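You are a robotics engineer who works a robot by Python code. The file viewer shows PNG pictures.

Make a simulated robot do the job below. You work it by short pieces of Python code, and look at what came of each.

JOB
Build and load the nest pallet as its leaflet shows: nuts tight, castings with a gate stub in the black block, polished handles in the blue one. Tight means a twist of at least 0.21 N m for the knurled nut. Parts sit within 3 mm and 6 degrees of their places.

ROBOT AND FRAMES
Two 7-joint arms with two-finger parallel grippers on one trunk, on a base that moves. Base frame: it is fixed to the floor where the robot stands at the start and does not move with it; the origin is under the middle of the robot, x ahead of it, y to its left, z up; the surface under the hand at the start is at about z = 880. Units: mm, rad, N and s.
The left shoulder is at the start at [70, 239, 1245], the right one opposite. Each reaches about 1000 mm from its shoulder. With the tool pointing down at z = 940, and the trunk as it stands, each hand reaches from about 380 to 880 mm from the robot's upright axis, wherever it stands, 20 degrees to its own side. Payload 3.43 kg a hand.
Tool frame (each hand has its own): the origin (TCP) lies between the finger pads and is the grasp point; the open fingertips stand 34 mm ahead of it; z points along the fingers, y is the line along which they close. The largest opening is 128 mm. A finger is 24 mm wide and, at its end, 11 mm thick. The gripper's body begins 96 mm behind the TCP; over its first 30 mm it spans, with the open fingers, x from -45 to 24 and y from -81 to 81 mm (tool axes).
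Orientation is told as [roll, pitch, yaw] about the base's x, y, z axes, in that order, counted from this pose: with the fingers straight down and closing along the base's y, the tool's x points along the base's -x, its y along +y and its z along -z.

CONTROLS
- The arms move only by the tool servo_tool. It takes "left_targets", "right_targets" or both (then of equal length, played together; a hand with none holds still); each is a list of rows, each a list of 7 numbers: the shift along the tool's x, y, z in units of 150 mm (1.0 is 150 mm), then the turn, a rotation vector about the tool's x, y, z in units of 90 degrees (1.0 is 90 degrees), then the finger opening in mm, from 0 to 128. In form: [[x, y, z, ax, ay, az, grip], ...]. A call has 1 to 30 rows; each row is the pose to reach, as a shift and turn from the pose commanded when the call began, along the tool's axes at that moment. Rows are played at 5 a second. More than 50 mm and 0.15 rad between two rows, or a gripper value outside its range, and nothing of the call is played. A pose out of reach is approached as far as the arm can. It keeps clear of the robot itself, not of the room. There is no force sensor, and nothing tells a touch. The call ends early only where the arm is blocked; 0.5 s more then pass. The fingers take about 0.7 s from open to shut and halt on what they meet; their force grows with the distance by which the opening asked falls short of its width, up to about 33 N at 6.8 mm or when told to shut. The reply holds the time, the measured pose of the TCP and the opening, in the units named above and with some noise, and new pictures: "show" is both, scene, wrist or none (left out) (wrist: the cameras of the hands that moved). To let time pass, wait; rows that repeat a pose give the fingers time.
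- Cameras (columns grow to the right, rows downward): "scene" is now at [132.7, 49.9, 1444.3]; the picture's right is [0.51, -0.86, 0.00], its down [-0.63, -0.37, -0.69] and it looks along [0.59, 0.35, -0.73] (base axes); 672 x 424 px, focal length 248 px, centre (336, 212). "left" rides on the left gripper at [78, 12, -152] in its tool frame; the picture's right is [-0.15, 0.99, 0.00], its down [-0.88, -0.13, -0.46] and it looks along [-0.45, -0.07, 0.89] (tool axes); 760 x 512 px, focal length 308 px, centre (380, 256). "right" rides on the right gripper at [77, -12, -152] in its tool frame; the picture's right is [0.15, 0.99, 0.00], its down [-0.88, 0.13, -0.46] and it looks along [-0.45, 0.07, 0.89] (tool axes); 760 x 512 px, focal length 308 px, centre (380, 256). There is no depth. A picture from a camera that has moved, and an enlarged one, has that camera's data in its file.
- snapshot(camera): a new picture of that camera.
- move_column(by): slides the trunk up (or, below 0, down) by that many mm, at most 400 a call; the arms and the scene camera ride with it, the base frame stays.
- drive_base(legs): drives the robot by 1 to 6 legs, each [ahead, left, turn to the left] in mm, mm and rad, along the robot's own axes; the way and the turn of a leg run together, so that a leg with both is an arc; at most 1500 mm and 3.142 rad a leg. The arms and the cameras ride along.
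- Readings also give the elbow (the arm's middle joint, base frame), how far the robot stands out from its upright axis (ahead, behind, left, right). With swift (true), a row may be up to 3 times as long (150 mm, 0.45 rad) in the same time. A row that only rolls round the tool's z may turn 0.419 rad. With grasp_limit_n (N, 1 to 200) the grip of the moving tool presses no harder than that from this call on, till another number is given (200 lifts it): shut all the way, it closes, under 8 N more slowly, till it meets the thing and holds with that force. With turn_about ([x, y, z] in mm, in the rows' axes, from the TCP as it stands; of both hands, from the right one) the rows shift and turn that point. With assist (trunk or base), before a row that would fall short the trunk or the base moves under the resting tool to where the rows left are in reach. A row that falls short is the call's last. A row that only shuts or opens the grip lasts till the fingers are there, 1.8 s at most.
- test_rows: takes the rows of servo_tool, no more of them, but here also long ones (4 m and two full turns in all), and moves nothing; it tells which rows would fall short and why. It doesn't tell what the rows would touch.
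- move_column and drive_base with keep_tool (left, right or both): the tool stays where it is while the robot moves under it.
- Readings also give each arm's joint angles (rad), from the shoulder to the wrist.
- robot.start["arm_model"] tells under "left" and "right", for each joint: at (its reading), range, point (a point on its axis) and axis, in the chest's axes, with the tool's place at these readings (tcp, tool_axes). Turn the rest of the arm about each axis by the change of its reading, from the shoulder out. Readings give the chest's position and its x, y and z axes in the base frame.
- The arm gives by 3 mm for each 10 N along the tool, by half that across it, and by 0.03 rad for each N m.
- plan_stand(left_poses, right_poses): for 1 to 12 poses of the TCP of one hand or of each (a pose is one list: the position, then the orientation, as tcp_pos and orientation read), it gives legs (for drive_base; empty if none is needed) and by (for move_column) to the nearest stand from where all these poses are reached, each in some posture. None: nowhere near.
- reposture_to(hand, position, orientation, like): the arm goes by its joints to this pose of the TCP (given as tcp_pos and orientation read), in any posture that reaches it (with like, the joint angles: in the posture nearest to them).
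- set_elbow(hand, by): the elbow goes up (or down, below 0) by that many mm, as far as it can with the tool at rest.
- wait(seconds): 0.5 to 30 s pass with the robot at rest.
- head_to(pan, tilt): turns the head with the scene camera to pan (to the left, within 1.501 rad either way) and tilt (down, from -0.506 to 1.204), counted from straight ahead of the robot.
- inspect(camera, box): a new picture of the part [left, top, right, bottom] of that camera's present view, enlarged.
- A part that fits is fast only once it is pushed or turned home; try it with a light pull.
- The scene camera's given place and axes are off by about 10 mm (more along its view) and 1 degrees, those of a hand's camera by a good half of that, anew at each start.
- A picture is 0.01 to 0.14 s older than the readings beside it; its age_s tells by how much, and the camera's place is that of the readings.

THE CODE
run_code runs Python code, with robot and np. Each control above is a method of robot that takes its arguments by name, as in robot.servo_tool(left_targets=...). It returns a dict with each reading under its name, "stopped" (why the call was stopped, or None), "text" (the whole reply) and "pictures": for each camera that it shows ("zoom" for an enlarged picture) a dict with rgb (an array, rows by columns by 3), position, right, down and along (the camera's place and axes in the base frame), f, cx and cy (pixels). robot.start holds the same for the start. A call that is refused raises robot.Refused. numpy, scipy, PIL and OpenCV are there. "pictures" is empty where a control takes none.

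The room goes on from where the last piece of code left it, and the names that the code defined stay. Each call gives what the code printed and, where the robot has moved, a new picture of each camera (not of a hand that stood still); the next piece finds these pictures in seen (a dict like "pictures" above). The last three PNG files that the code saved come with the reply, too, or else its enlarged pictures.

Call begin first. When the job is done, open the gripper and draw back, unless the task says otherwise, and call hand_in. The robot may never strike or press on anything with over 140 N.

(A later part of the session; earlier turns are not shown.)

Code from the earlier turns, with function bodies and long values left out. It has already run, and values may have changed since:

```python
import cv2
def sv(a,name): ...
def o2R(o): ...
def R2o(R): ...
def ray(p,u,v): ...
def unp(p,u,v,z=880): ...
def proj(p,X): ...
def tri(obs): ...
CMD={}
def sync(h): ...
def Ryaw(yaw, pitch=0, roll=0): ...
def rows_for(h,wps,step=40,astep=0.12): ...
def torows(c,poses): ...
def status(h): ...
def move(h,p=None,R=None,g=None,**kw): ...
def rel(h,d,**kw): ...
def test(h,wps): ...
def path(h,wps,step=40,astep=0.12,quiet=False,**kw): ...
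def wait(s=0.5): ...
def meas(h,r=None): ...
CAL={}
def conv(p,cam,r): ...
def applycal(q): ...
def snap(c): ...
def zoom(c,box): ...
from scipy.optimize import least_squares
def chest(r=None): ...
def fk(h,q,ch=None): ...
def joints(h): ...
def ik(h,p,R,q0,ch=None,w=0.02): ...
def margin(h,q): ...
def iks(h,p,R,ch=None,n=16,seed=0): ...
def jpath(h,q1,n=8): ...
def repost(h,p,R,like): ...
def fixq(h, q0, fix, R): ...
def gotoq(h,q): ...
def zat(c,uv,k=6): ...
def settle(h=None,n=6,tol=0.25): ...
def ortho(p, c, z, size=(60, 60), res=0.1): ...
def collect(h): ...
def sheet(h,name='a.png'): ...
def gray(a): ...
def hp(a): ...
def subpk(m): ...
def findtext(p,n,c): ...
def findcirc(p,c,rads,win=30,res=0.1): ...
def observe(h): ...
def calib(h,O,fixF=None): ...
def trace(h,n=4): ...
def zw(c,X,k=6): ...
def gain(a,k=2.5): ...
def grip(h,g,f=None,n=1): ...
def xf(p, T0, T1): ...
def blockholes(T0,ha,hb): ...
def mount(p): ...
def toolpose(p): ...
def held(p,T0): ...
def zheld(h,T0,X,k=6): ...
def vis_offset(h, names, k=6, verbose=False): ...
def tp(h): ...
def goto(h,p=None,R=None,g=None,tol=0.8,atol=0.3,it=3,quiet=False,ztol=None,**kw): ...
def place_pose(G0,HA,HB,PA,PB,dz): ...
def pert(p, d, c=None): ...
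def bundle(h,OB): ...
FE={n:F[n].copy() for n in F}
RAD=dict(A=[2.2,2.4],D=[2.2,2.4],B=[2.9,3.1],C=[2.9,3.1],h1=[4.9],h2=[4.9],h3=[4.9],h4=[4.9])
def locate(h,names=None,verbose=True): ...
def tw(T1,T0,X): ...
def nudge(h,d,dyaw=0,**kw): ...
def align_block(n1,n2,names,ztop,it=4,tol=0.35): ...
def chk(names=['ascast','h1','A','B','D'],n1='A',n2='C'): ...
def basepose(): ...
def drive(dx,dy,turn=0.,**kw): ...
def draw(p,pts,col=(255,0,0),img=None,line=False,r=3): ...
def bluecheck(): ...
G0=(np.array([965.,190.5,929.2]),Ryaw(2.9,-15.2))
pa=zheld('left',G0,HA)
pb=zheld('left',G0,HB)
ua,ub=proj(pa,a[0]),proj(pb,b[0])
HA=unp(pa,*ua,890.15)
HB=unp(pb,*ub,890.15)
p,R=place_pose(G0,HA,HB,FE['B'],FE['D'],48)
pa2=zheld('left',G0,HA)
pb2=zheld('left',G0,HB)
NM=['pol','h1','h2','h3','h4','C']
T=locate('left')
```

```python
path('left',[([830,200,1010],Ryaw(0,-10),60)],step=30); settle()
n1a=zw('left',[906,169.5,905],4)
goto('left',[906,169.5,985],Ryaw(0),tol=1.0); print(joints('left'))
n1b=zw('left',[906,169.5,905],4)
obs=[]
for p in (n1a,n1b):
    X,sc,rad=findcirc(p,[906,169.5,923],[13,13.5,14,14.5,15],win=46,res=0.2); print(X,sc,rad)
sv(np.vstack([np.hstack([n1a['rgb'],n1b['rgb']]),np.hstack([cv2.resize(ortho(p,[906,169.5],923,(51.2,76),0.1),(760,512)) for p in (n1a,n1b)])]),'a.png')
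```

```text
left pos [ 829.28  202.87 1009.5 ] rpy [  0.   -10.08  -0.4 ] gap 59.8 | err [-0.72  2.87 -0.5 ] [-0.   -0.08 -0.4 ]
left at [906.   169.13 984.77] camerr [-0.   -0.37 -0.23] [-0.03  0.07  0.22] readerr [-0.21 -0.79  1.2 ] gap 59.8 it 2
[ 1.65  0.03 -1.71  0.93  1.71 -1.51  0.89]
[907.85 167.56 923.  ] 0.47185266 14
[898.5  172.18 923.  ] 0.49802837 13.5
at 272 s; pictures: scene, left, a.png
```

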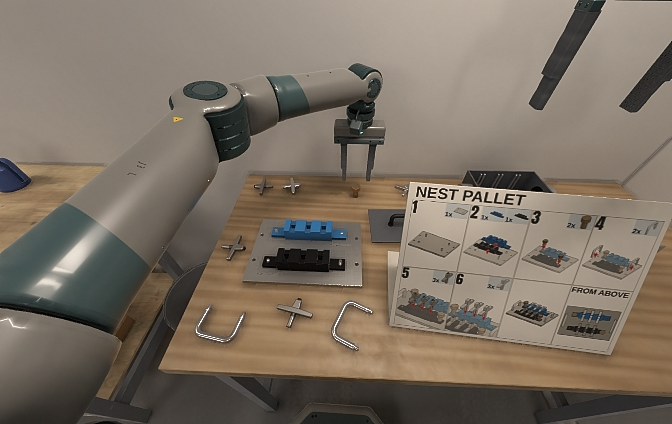

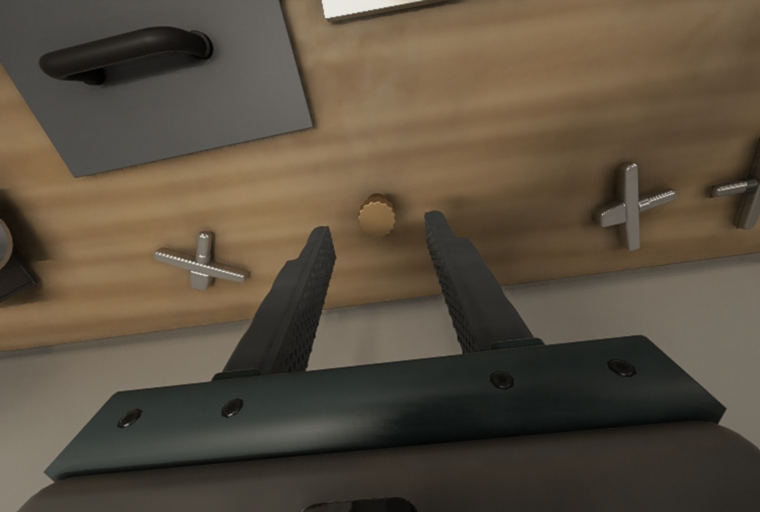

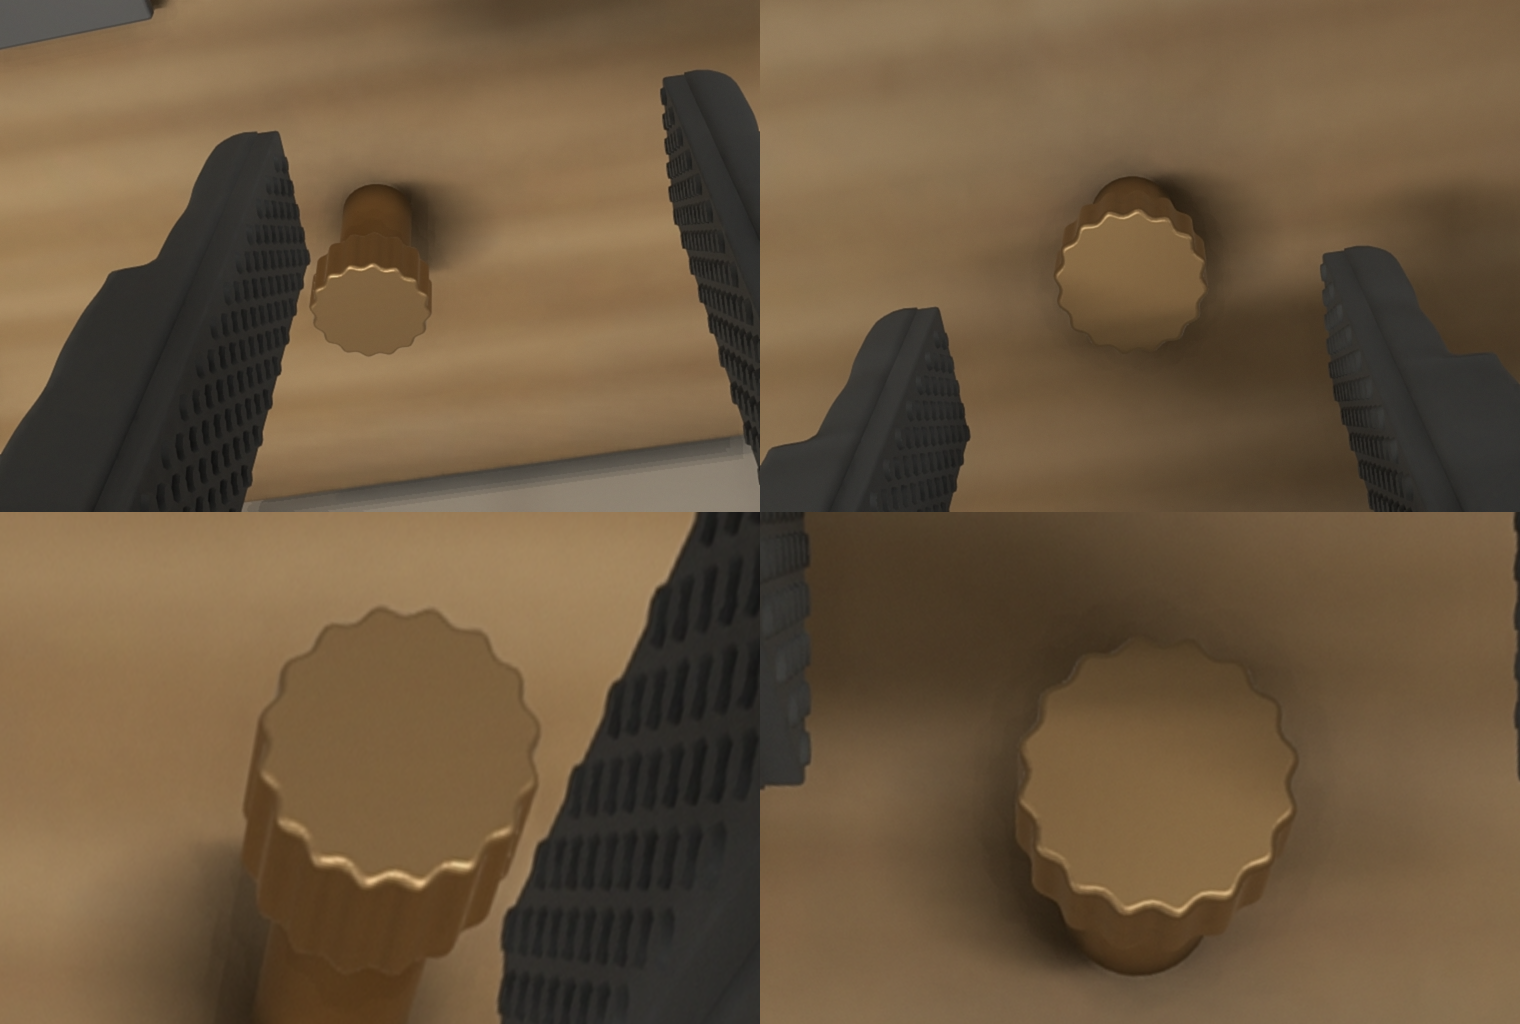

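```python
print(unp(n1a,376,184,880),unp(n1b,1132-760,177,880))
goto('left',[904.7,167.7,970],Ryaw(0),46,tol=0.7)
goto('left',[904.7,167.7,944.5],tol=0.6,step=8)
n1c=zw('left',[904.7,167.7,915],5)
grip('left',0,25,n=3)
rel('left',[0,0,15],step=5); settle()
G0=(np.array([0,0,0.]),Ryaw(0))
n1d=zheld('left',G0,[0,0,-30],5)
def circ(c,r,n=48): 
    t=np.linspace(0,2*np.pi,n+1); return np.stack([c[0]+r*np.cos(t),c[1]+r*np.sin(t),np.full(n+1,c[2])],1)
def nutdraw(p,c,base=None):
    c=np.array(c,float); b=c-[0,0,45] if base is None else base
    im=draw(p,circ(c,14),line=True); im=draw(p,circ(b,8),(0,255,0),im,line=True); return im
sv(np.hstack([nutdraw(n1c,[904.7,167.7,925]),nutdraw(n1d,[0,0,-19.5])]),'a.png')
```

```text
[900.98 168.37 880.  ] [897.13 168.74 880.  ]
left at [906.24 168.45 970.85] camerr [1.54 0.75 0.85] [-0.01  0.08 -0.17] readerr [-0.74  0.26  1.5 ] gap 46.2 it 3
left at [904.7  167.72 945.13] camerr [-0.    0.02  0.63] [ 0.23 -0.24  0.32] readerr [-1.25  0.32 -0.6 ] gap 46.2 it 3
left pos [903.67 167.74 944.1 ] rpy [-0.06 -0.11  0.34] gap 27.4 | err [-1.03  0.04 -0.4 ] [-0.06 -0.11  0.34]
left pos [905.22 167.01 959.9 ] rpy [-0.06 -0.11  0.34] gap 27.4 | err [ 0.52 -0.69  0.4 ] [-0.06 -0.11  0.34]
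at 286 s; pictures: scene, left, a.png
```

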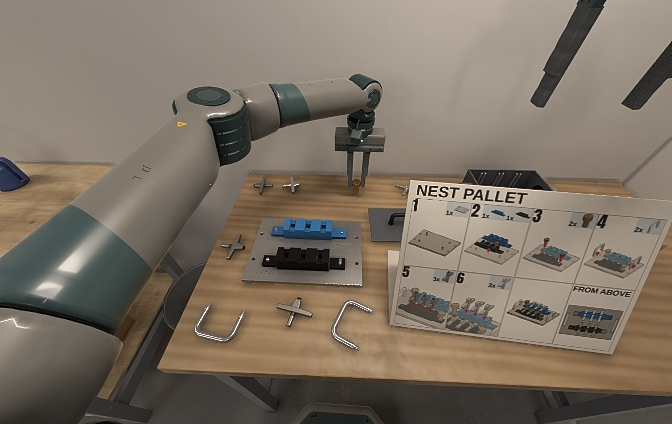

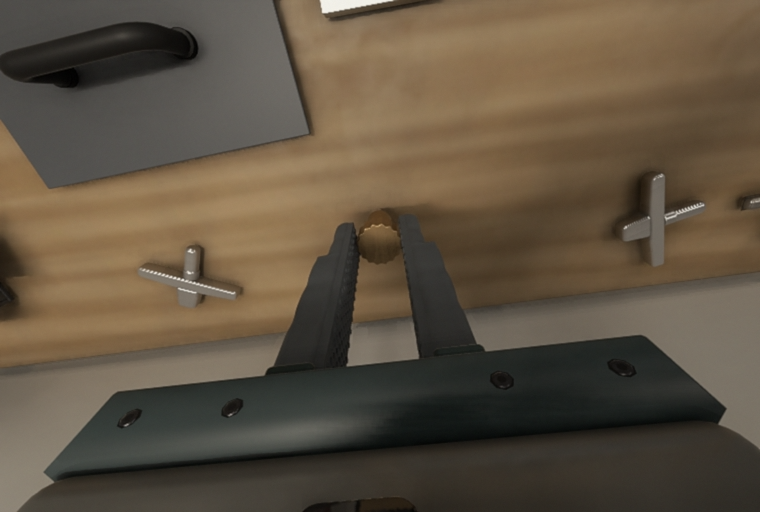

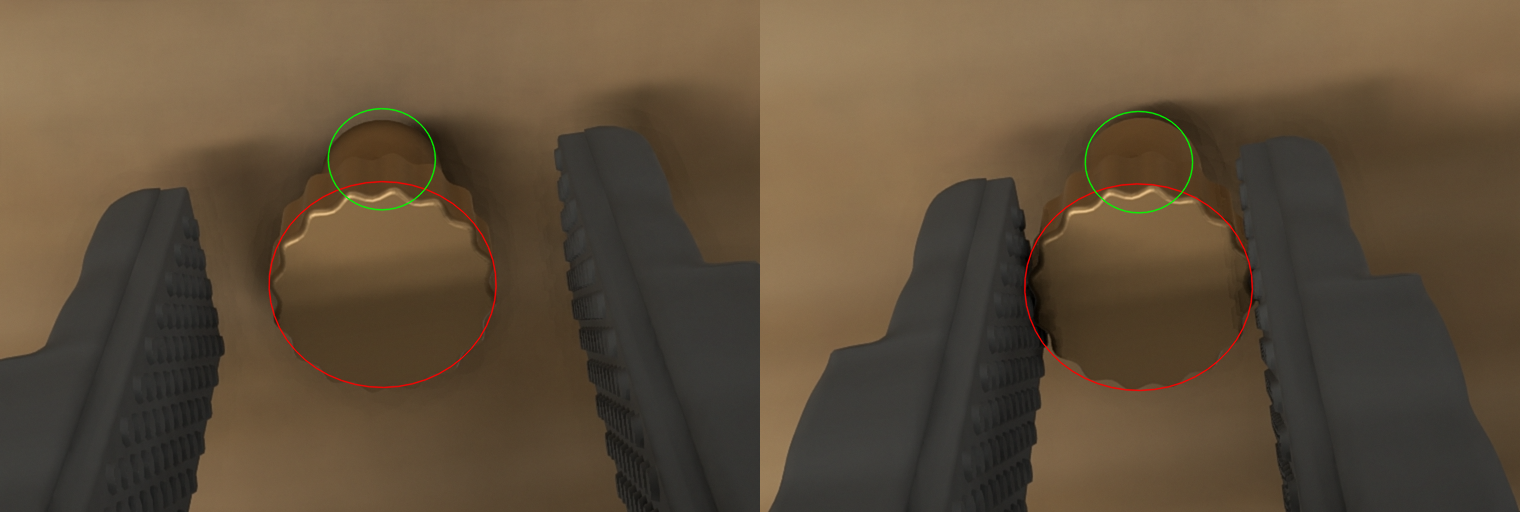

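```python
NB=np.array([0,0,-62.5])   # nut bottom in the G0 frame
B=FE['B']
path('left',[([905,168,1005],None,None),([800,330,1005],Ryaw(-45),None),([B[0],B[1],1005],Ryaw(-90),None),([B[0],B[1],986],None,None)],step=12,astep=0.06); settle()
T=locate('left'); print(tw(T,G0,NB)-B)
sc=zw('scene',B+[0,0,15],6); sv(cv2.resize(gain(sc['rgb'],1.5),None,fx=2,fy=2,interpolation=cv2.INTER_CUBIC),'a.png')
sv(nutdraw(zheld('left',G0,[0,0,-30],5),[0,0,-19.5]),'b.png')
```

```text
left pos [726.85 379.51 985.4 ] rpy [  0.     0.06 -89.5 ] gap 27.4 | err [ 0.16 -1.52 -0.6 ] [0.06 0.   0.5 ]
 ascast[-0.1  1.2]0.86 pol[-0.5  2. ]0.61X h1[-0.2  0.6]0.78 h2[-1.2  0.7]0.78 h3[-0.6  4. ]0.06X h4[8.1 7.8]0.04X A[-0.8  1.5]0.70 B[0.4 0.1]0.29X C[6.1 1.3]0.06X D[-2.8 -2.4]0.07X 
  corr [-1.3   0.31 -2.28] [ 0.    0.   -0.04] res [ 0.   0.   0.3  0.1 -0.   0.  -0.6 -0.2]
[-0.66 -2.45  3.25]
at 295 s; pictures: scene, left, a.png, b.png
```

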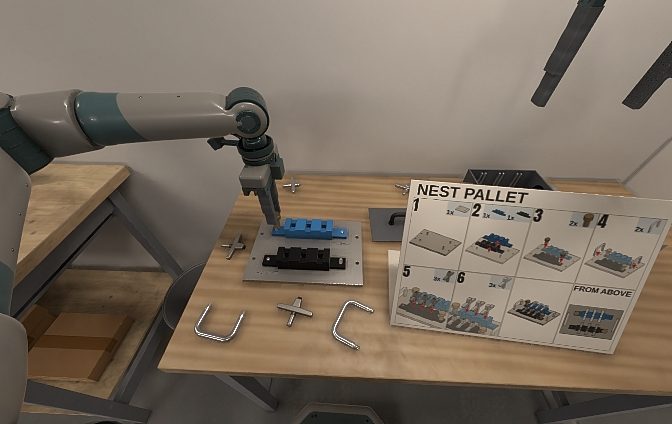

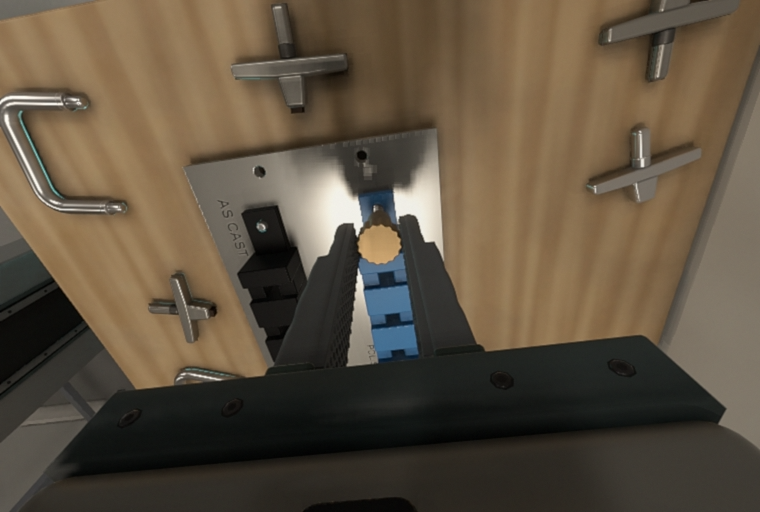

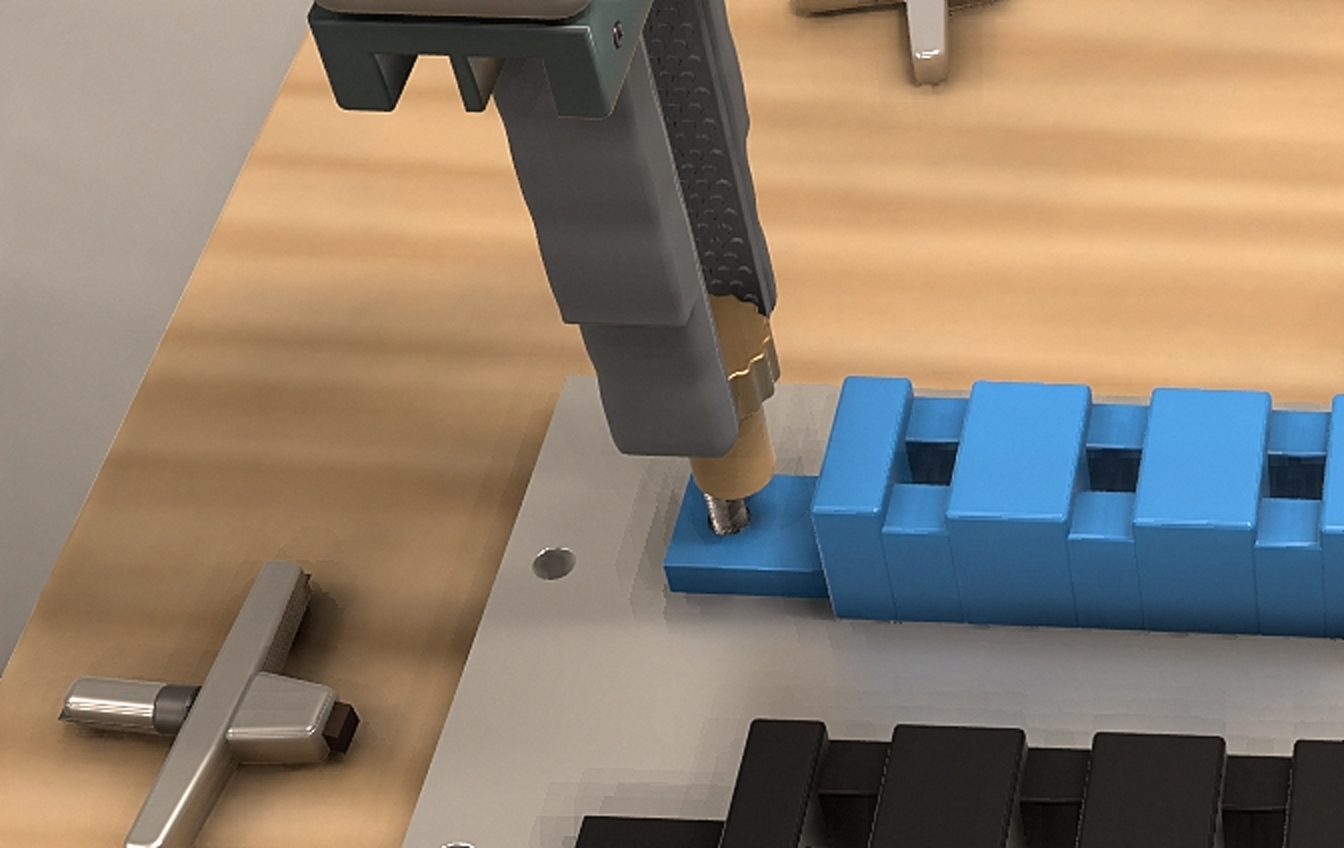

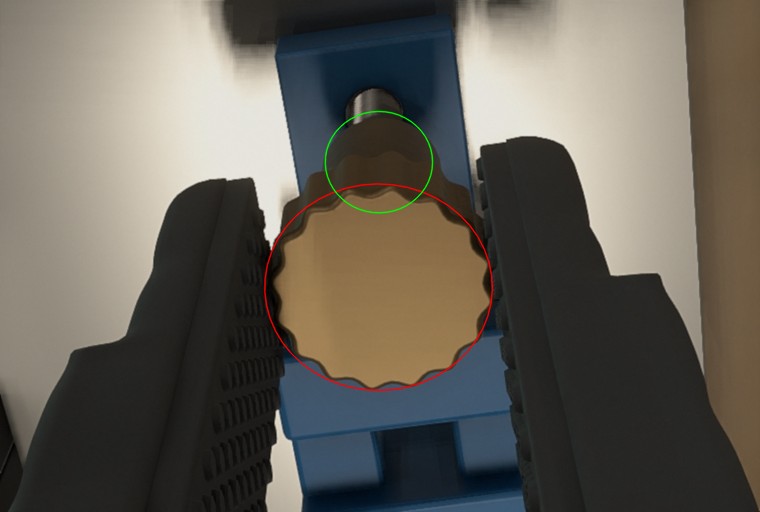

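```python
NB=np.array([1.0,0,-64.5]); NT=np.array([1.0,0,-21.8])
def scenefit(z,names=('h1','h2','h3','h4','A','B','C','D'),verbose=True):
    # correct the scene camera with plate marks (taken from own zooms), return the pose correction
    s=snap('scene'); O=[]
    for n in names:
        X=FE[n]; zz=zat('scene',proj(s,X),6); zz=pert(zz,SC['d'])
        Xs,sc,_=findcirc(zz,X,RAD[n],win=SC['win'],res=0.2)
        if verbose: print(n,(X-Xs).round(1),round(float(sc),2))
        if sc>0.55: O.append((n,zz,proj(zz,Xs)))
    return O
SC=dict(d=np.zeros(6),win=60)
nudge('left',[0.6,3.4,2]); settle()
NML=['h1','h2','h3','h4','A','C','D']
T=locate('left',NML); print(tw(T,G0,NB)-B)
s=snap('scene'); ims=[]
for n in ('h1','h2','h3','h4'):
    zz=zat('scene',proj(s,FE[n]),6); ims.append(draw(zz,circ(FE[n],4.9),line=True))
    SC[n]=zz
sv(np.vstack([np.hstack(ims[:2]),np.hstack(ims[2:])]),'a.png')
```

```text
h1[0.7 0. ]0.80 h2[0.5 0.7]0.74 h3[0.4 0.3]0.04X h4[-5.4  6.9]0.04X A[1.1 0.8]0.71 C[5.8 3. ]0.06X D[ 2.5 -3.7]0.07X 
  corr [ 0.28  0.28 -1.23] [ 0.02 -0.01  0.07] res [-0.1  0.5 -0.  -0.2  0.1 -0.1]
[0.21 1.85 4.53]
at 296 s; pictures: scene, left, a.png
```

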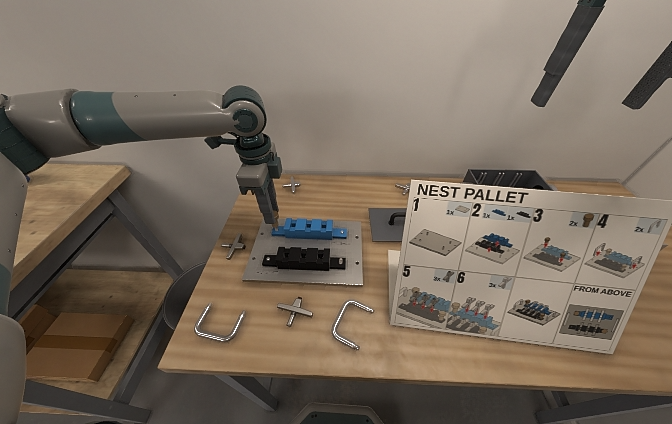

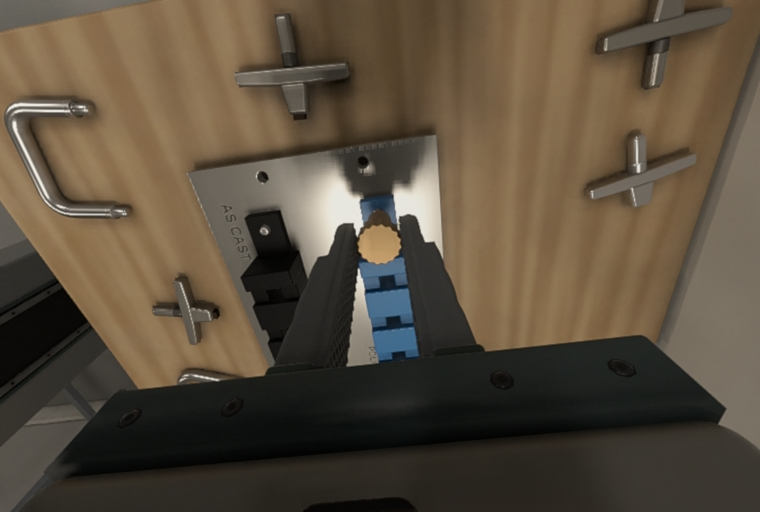

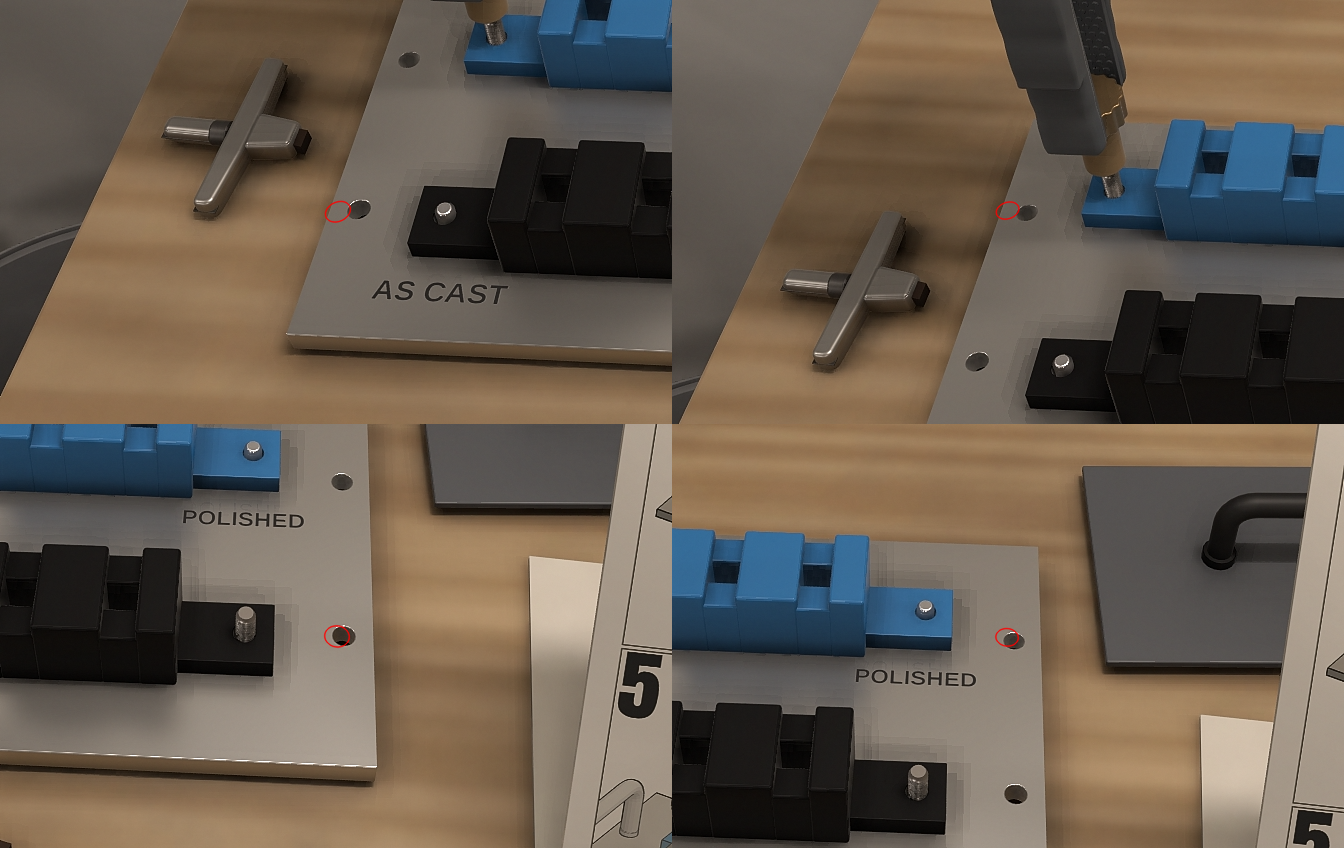

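```python
OS=[('h1',SC['h1'],(359,209)),('h2',SC['h2'],(355,212.5)),('h3',SC['h3'],(344,211.5)),('h4',SC['h4'],(341.5,216)),('A',SC['h1'],(444,208.5)),('C',SC['h3'],(245.5,188)),('D',SC['h4'],(253.5,182.5))]
def f(c):
    CAL['scene']=c; r=[]
    for n,p,uv in OS: r+=list((proj(applycal(p),FE[n])-np.array(uv)-0.5)/0.7)
    return np.r_[r,c[:3]/8,c[3:]/0.012]
r=least_squares(f,np.zeros(6),x_scale=[1,1,1,.002,.002,.002]); f(r.x); print(r.x[:3],np.degrees(r.x[3:]),r.fun.round(1))
def sview(X,k=6,marks=('h1','h2','h3','h4'),up=2):
    # scene zoom on X, corrected by the nearest visible plate holes, upsampled
    s=snap('scene'); z=zat('scene',proj(s,X),k); ds=[]
    for n in marks:
        uv=proj(z,FE[n])
        if 25<uv[0]<647 and 25<uv[1]<399:
            Xs,sc,_=findcirc(z,FE[n],[4.9],win=20,res=0.2)
            if sc>0.55: ds.append(proj(z,Xs)-uv)
    z=dict(z)
    if ds: d=np.median(ds,0); z['cx']+=d[0]; z['cy']+=d[1]
    print('scene shift',np.round(ds,1).tolist())
    return upsample(z,up)
def upsample(z,up):
    z=dict(z); z['rgb']=cv2.resize(z['rgb'],None,fx=up,fy=up,interpolation=cv2.INTER_CUBIC); z['f']*=up; z['cx']*=up; z['cy']*=up; return z
def crop(p,im,X,w=300,h=300):
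    u,v=proj(p,X).astype(int); im=cv2.copyMakeBorder(im,h,h,w,w,cv2.BORDER_CONSTANT); return im[v+h-h//2:v+h+h//2,u+w-w//2:u+w+w//2]
def nutview(stud,T):
    z=sview(stud+[0,0,10],up=4); im=gain(z['rgb'],1.5)
    nb=tw(T,G0,NB)
    im=draw(z,circ(nb,8.5),(0,255,0),im,line=True)
    im=draw(z,circ([stud[0],stud[1],nb[2]],8.5),(255,0,0),im,line=True)
    im=draw(z,circ([stud[0],stud[1],904.3],4),(255,0,0),im,line=True)
    return crop(z,im,stud+[0,0,5],600,600)
sv(nutview(B,T),'a.png')
```

```text
[ -3.32   4.32 -15.28] [ 0.64 -0.11 -0.2 ] [ 0.4  0.2  0.1  0.3 -0.6  0.   0.2  1.4 -0.4 -0.2  0.6  0.8 -0.3 -2.5 -0.4  0.5 -1.9  0.9 -0.2 -0.3]
scene shift [[-0.5, -0.2]]
at 296 s; pictures: a.png
```

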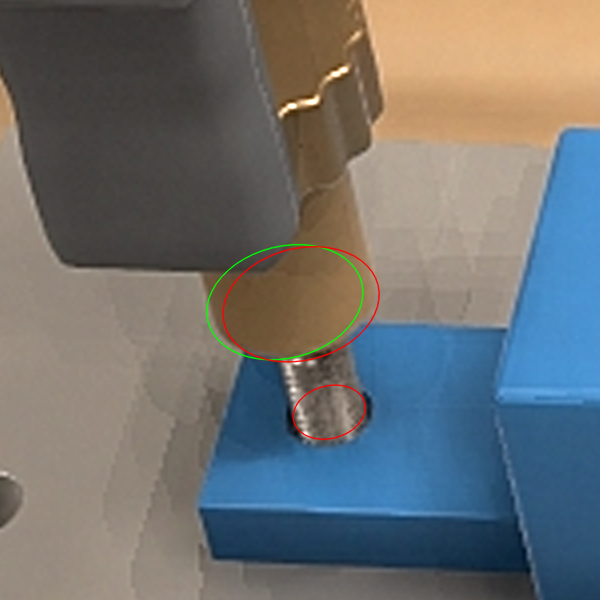

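```python
NB=np.array([1.6,0,-64.5]); NT=np.array([1.6,0,-21.8])
NM2=['h1','h2','A']
nudge('left',[-0.2,-1.1,-3]); settle(); T=locate('left',NM2); print(tw(T,G0,NB)-B); i1=nutview(B,T)
nudge('left',[0,0,-4],step=2); settle(); T=locate('left',NM2); print(tw(T,G0,NB)-B,CMD['left'][0],T[0]); i2=nutview(B,T)
sv(np.hstack([i1,i2]),'a.png'); sv(nutdraw(zheld('left',G0,[0,0,-30],5),[0,0,-19.5]),'b.png')
```

```text
h1[-1.  -0.3]0.78 h2[-0.5  0.3]0.76 A[-1.6  0.2]0.71 
  corr [-0.43  0.37  0.98] [-0.    0.02 -0.01] res [ 0.1  0.6  0.1 -0.2 -0.7 -0.1]
[-0.26 -0.21  2.72]
scene shift [[-0.4, -0.2]]
 h1[-1.   0.2]0.78 h2[-2.   0.4]0.78 A[-1.5  1. ]0.70 
  corr [-2.04  0.06 -1.8 ] [-0.    0.01 -0.03] res [ 0.5  0.2 -0.1 -0.  -0.3 -0.2]
[-1.11 -0.55 -2.98] [727.09 383.33 981.  ] [725.57 382.06 979.62]
scene shift [[-0.3, -0.1]]
at 299 s; pictures: scene, left, a.png, b.png
```

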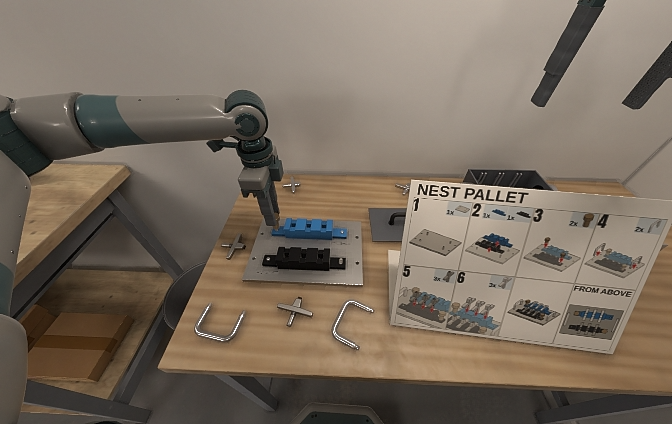

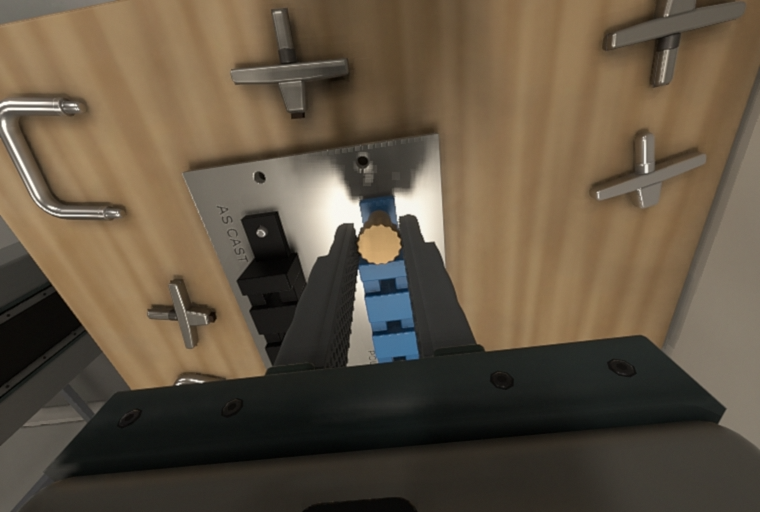

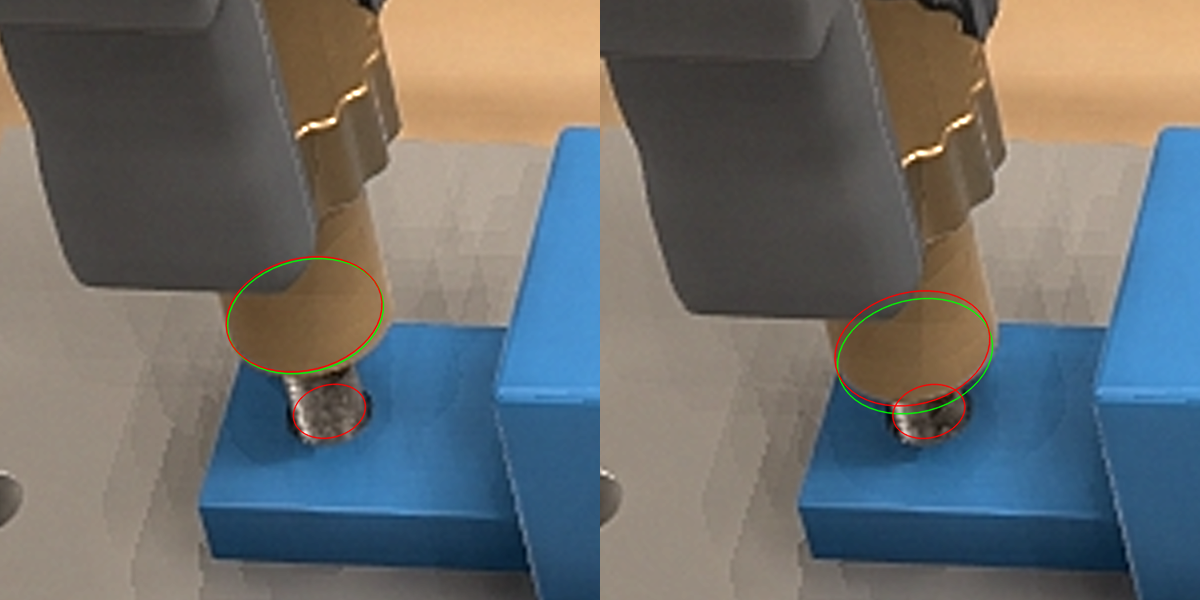

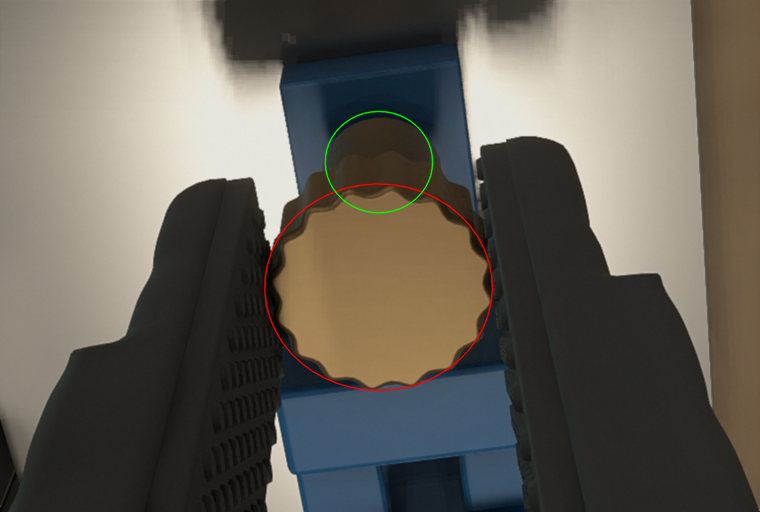

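```python
nudge('left',[0.3,0.2,-3],step=1.5); settle(); T=locate('left',NM2); print(tw(T,G0,NB)-B,CMD['left'][0],T[0],meas('left')[0]); i3=nutview(B,T)
sv(np.hstack([i2,i3]),'a.png'); sv(nutdraw(zheld('left',G0,[0,0,-30],5),[0,0,-19.5]),'b.png'); print(joints('left'))
```

```text
h1[-1.1  0.3]0.79 h2[-2.   0.5]0.77 A[-0.6  0.9]0.72 
  corr [-1.98 -0.06 -2.52] [0.01 0.02 0.03] res [-0.1  0.1 -0.1 -0.   0.2 -0.1]
[-0.9  -0.31 -6.2 ] [727.39 383.53 978.  ] [725.82 382.29 976.4 ] [727.14 383.21 978.8 ]
scene shift [[-0.0, -0.3]]
[ 1.69  0.72 -1.7   1.95  1.63 -1.49 -0.34]
at 301 s; pictures: scene, a.png, b.png
```

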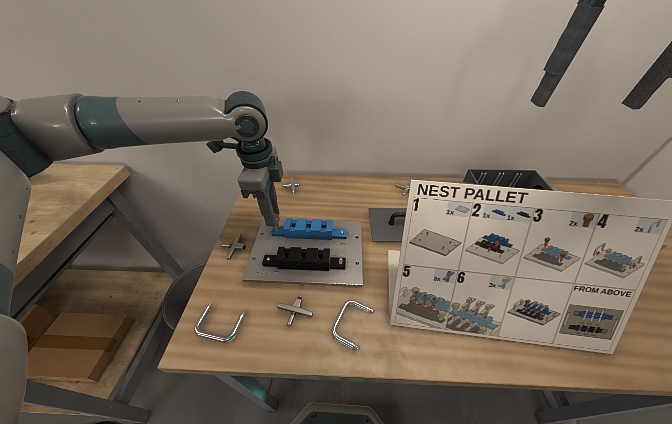

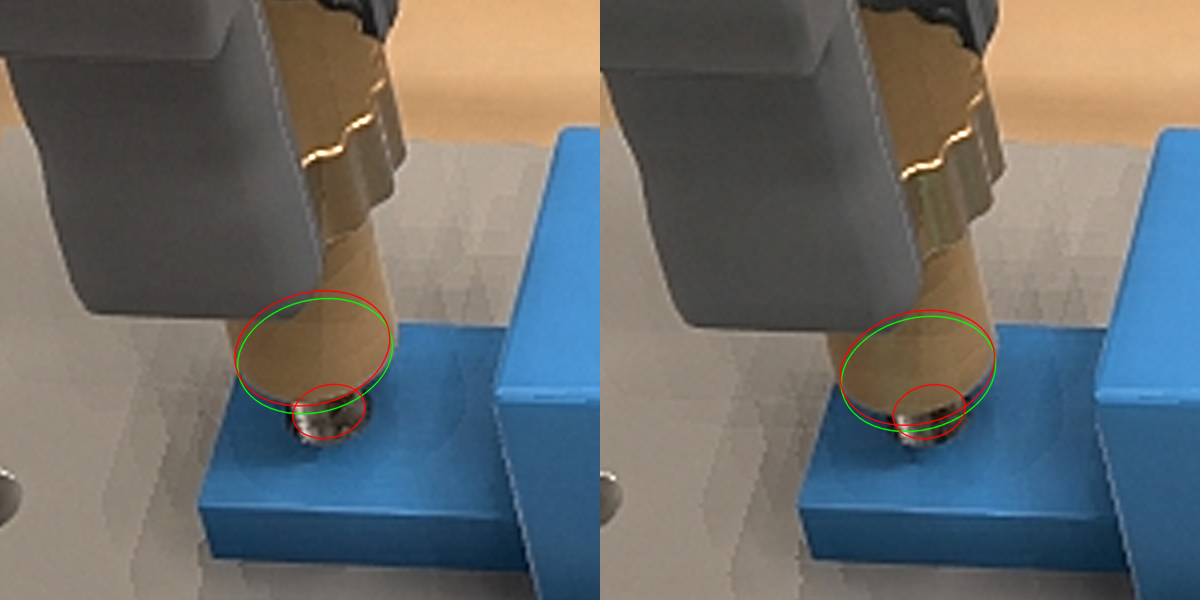

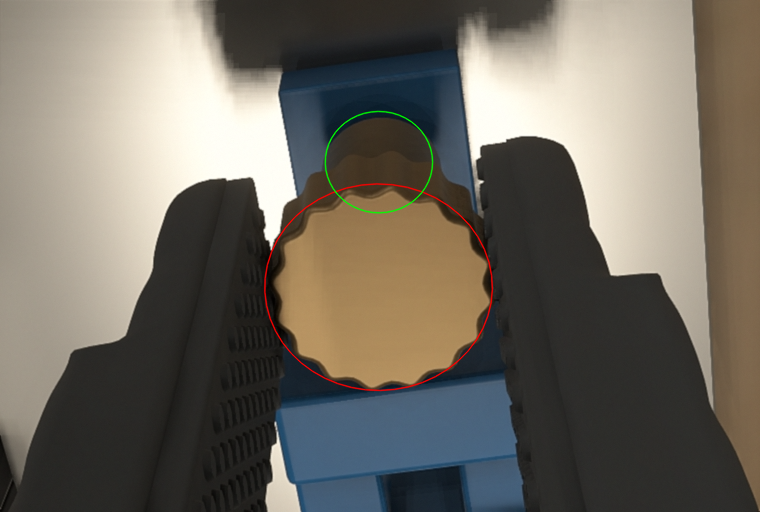

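```python
nudge('left',[0,0,-2.5],step=1.5); settle(); T=tp('left'); print(tw(T,G0,NB)-B,CMD['left'][0],T[0],meas('left')[0]); i4=nutview(B,T)
sv(np.hstack([i3,i4]),'a.png'); sv(nutdraw(zheld('left',G0,[0,0,-30],5),[0,0,-19.5]),'b.png'); print(joints('left'))
```

```text
[ 1.17  0.71 -6.96] [727.39 383.53 975.5 ] [727.82 383.42 975.64] [727.36 381.98 976.8 ]
scene shift [[-0.3, -0.1]]
[ 1.69  0.72 -1.7   1.95  1.63 -1.48 -0.34]
at 302 s; pictures: scene, a.png, b.png
```

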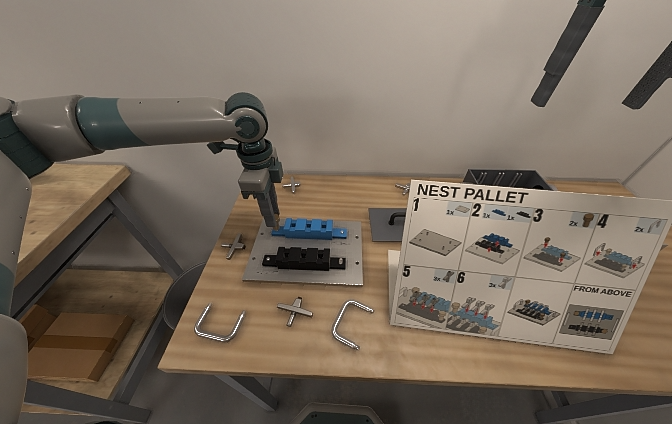

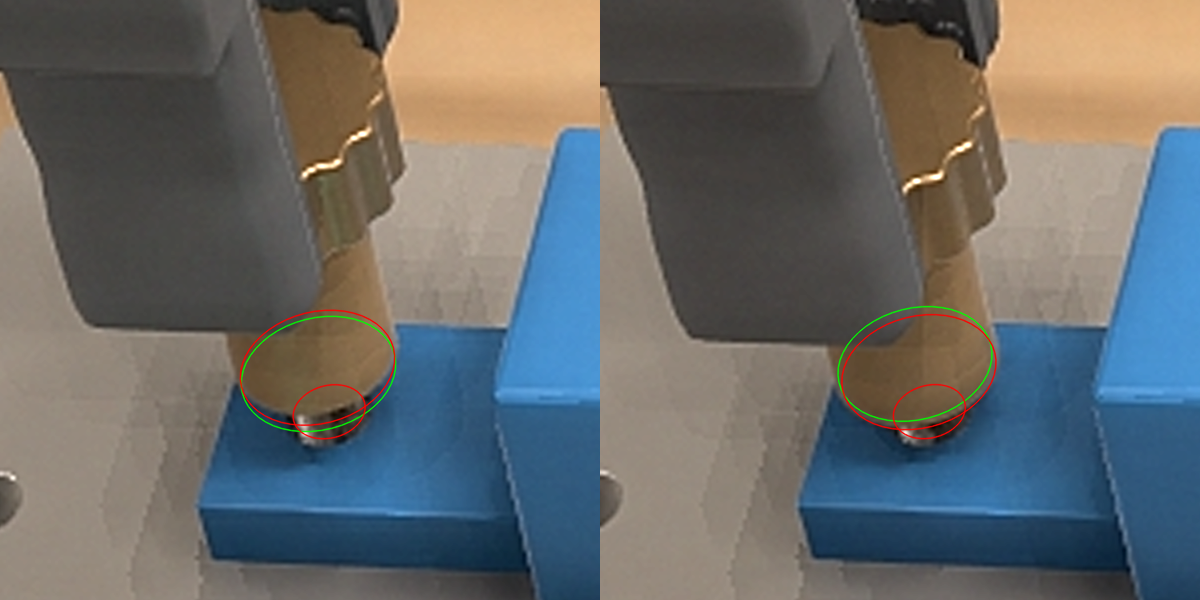

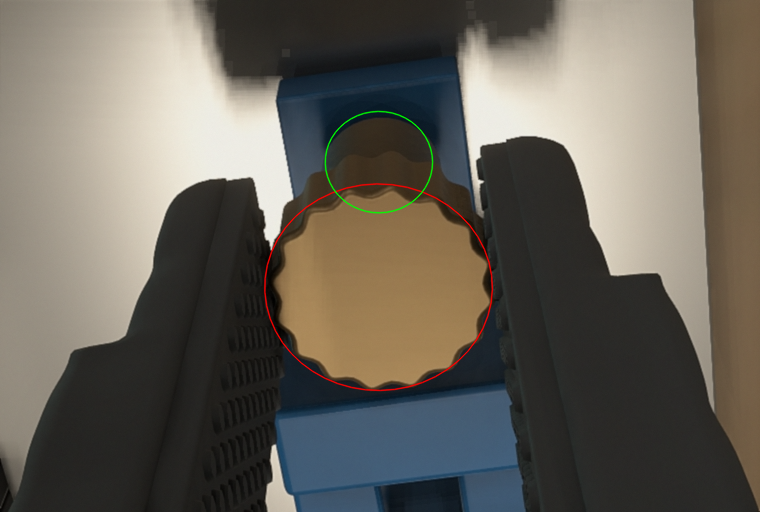

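```python
nudge('left',[0,0,-3],step=1.5); settle(); T=tp('left'); print(tw(T,G0,NB)-B,CMD['left'][0],T[0],meas('left')[0]); i5=nutview(B,T)
sv(np.hstack([i4,i5]),'a.png'); sv(nutdraw(zheld('left',G0,[0,0,-30],5),[0,0,-19.5]),'b.png'); print(joints('left'))
```

```text
[-0.53 -1.2  -8.38] [727.39 383.53 972.5 ] [726.25 381.48 974.22] [725.62 383.09 974.3 ]
scene shift [[-0.7, -0.3]]
[ 1.68  0.72 -1.71  1.95  1.62 -1.48 -0.34]
at 303 s; pictures: scene, a.png, b.png
```

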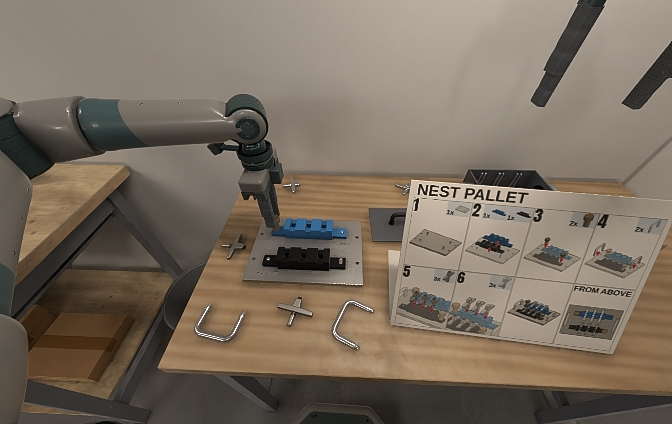

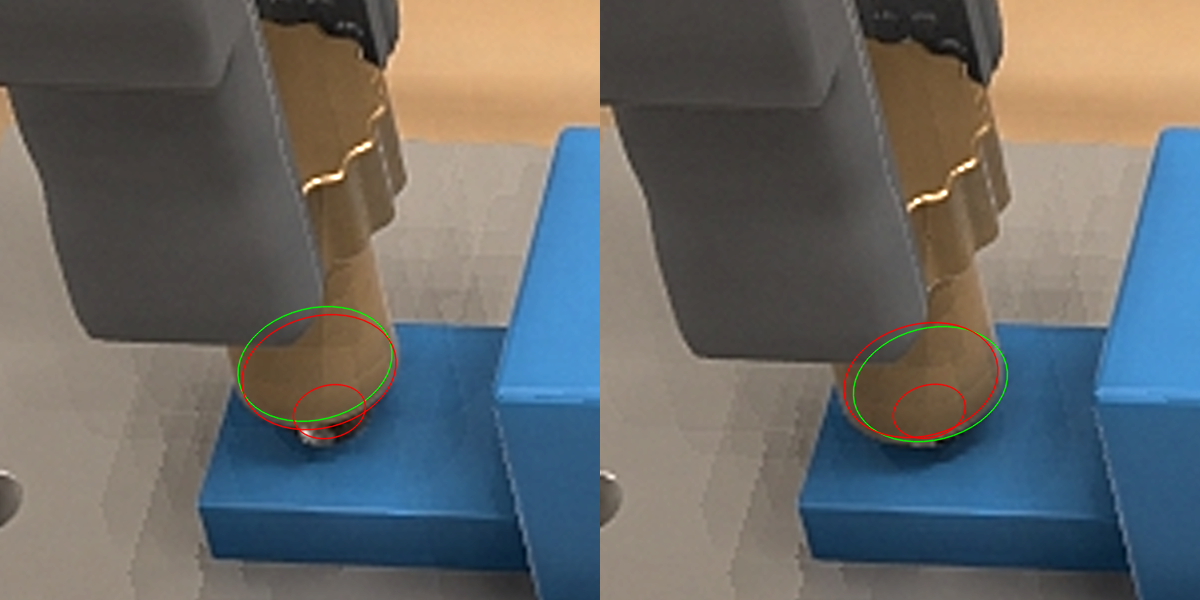

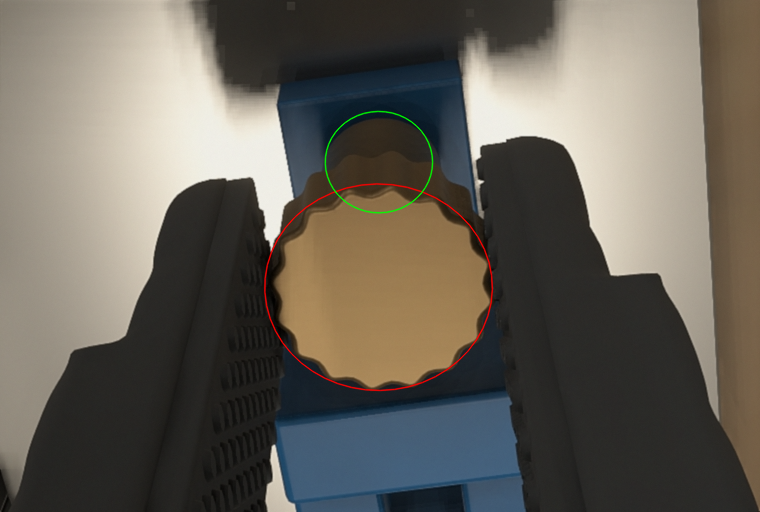

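```python
nudge('left',[0,0,-3],step=1.5); settle(); T=tp('left'); print(tw(T,G0,NB)-B,CMD['left'][0],T[0],meas('left')[0]); i6=nutview(B,T)
sv(np.hstack([i5,i6]),'a.png'); sv(nutdraw(zheld('left',G0,[0,0,-30],5),[0,0,-19.5]),'b.png'); print(joints('left'))
```

```text
[-0.54 -1.17 -8.33] [727.39 383.53 969.5 ] [726.26 381.46 974.27] [725.62 383.09 974.3 ]
scene shift [[-0.7, 0.1]]
[ 1.68  0.72 -1.71  1.95  1.62 -1.48 -0.34]
at 305 s; pictures: scene, a.png, b.png
```

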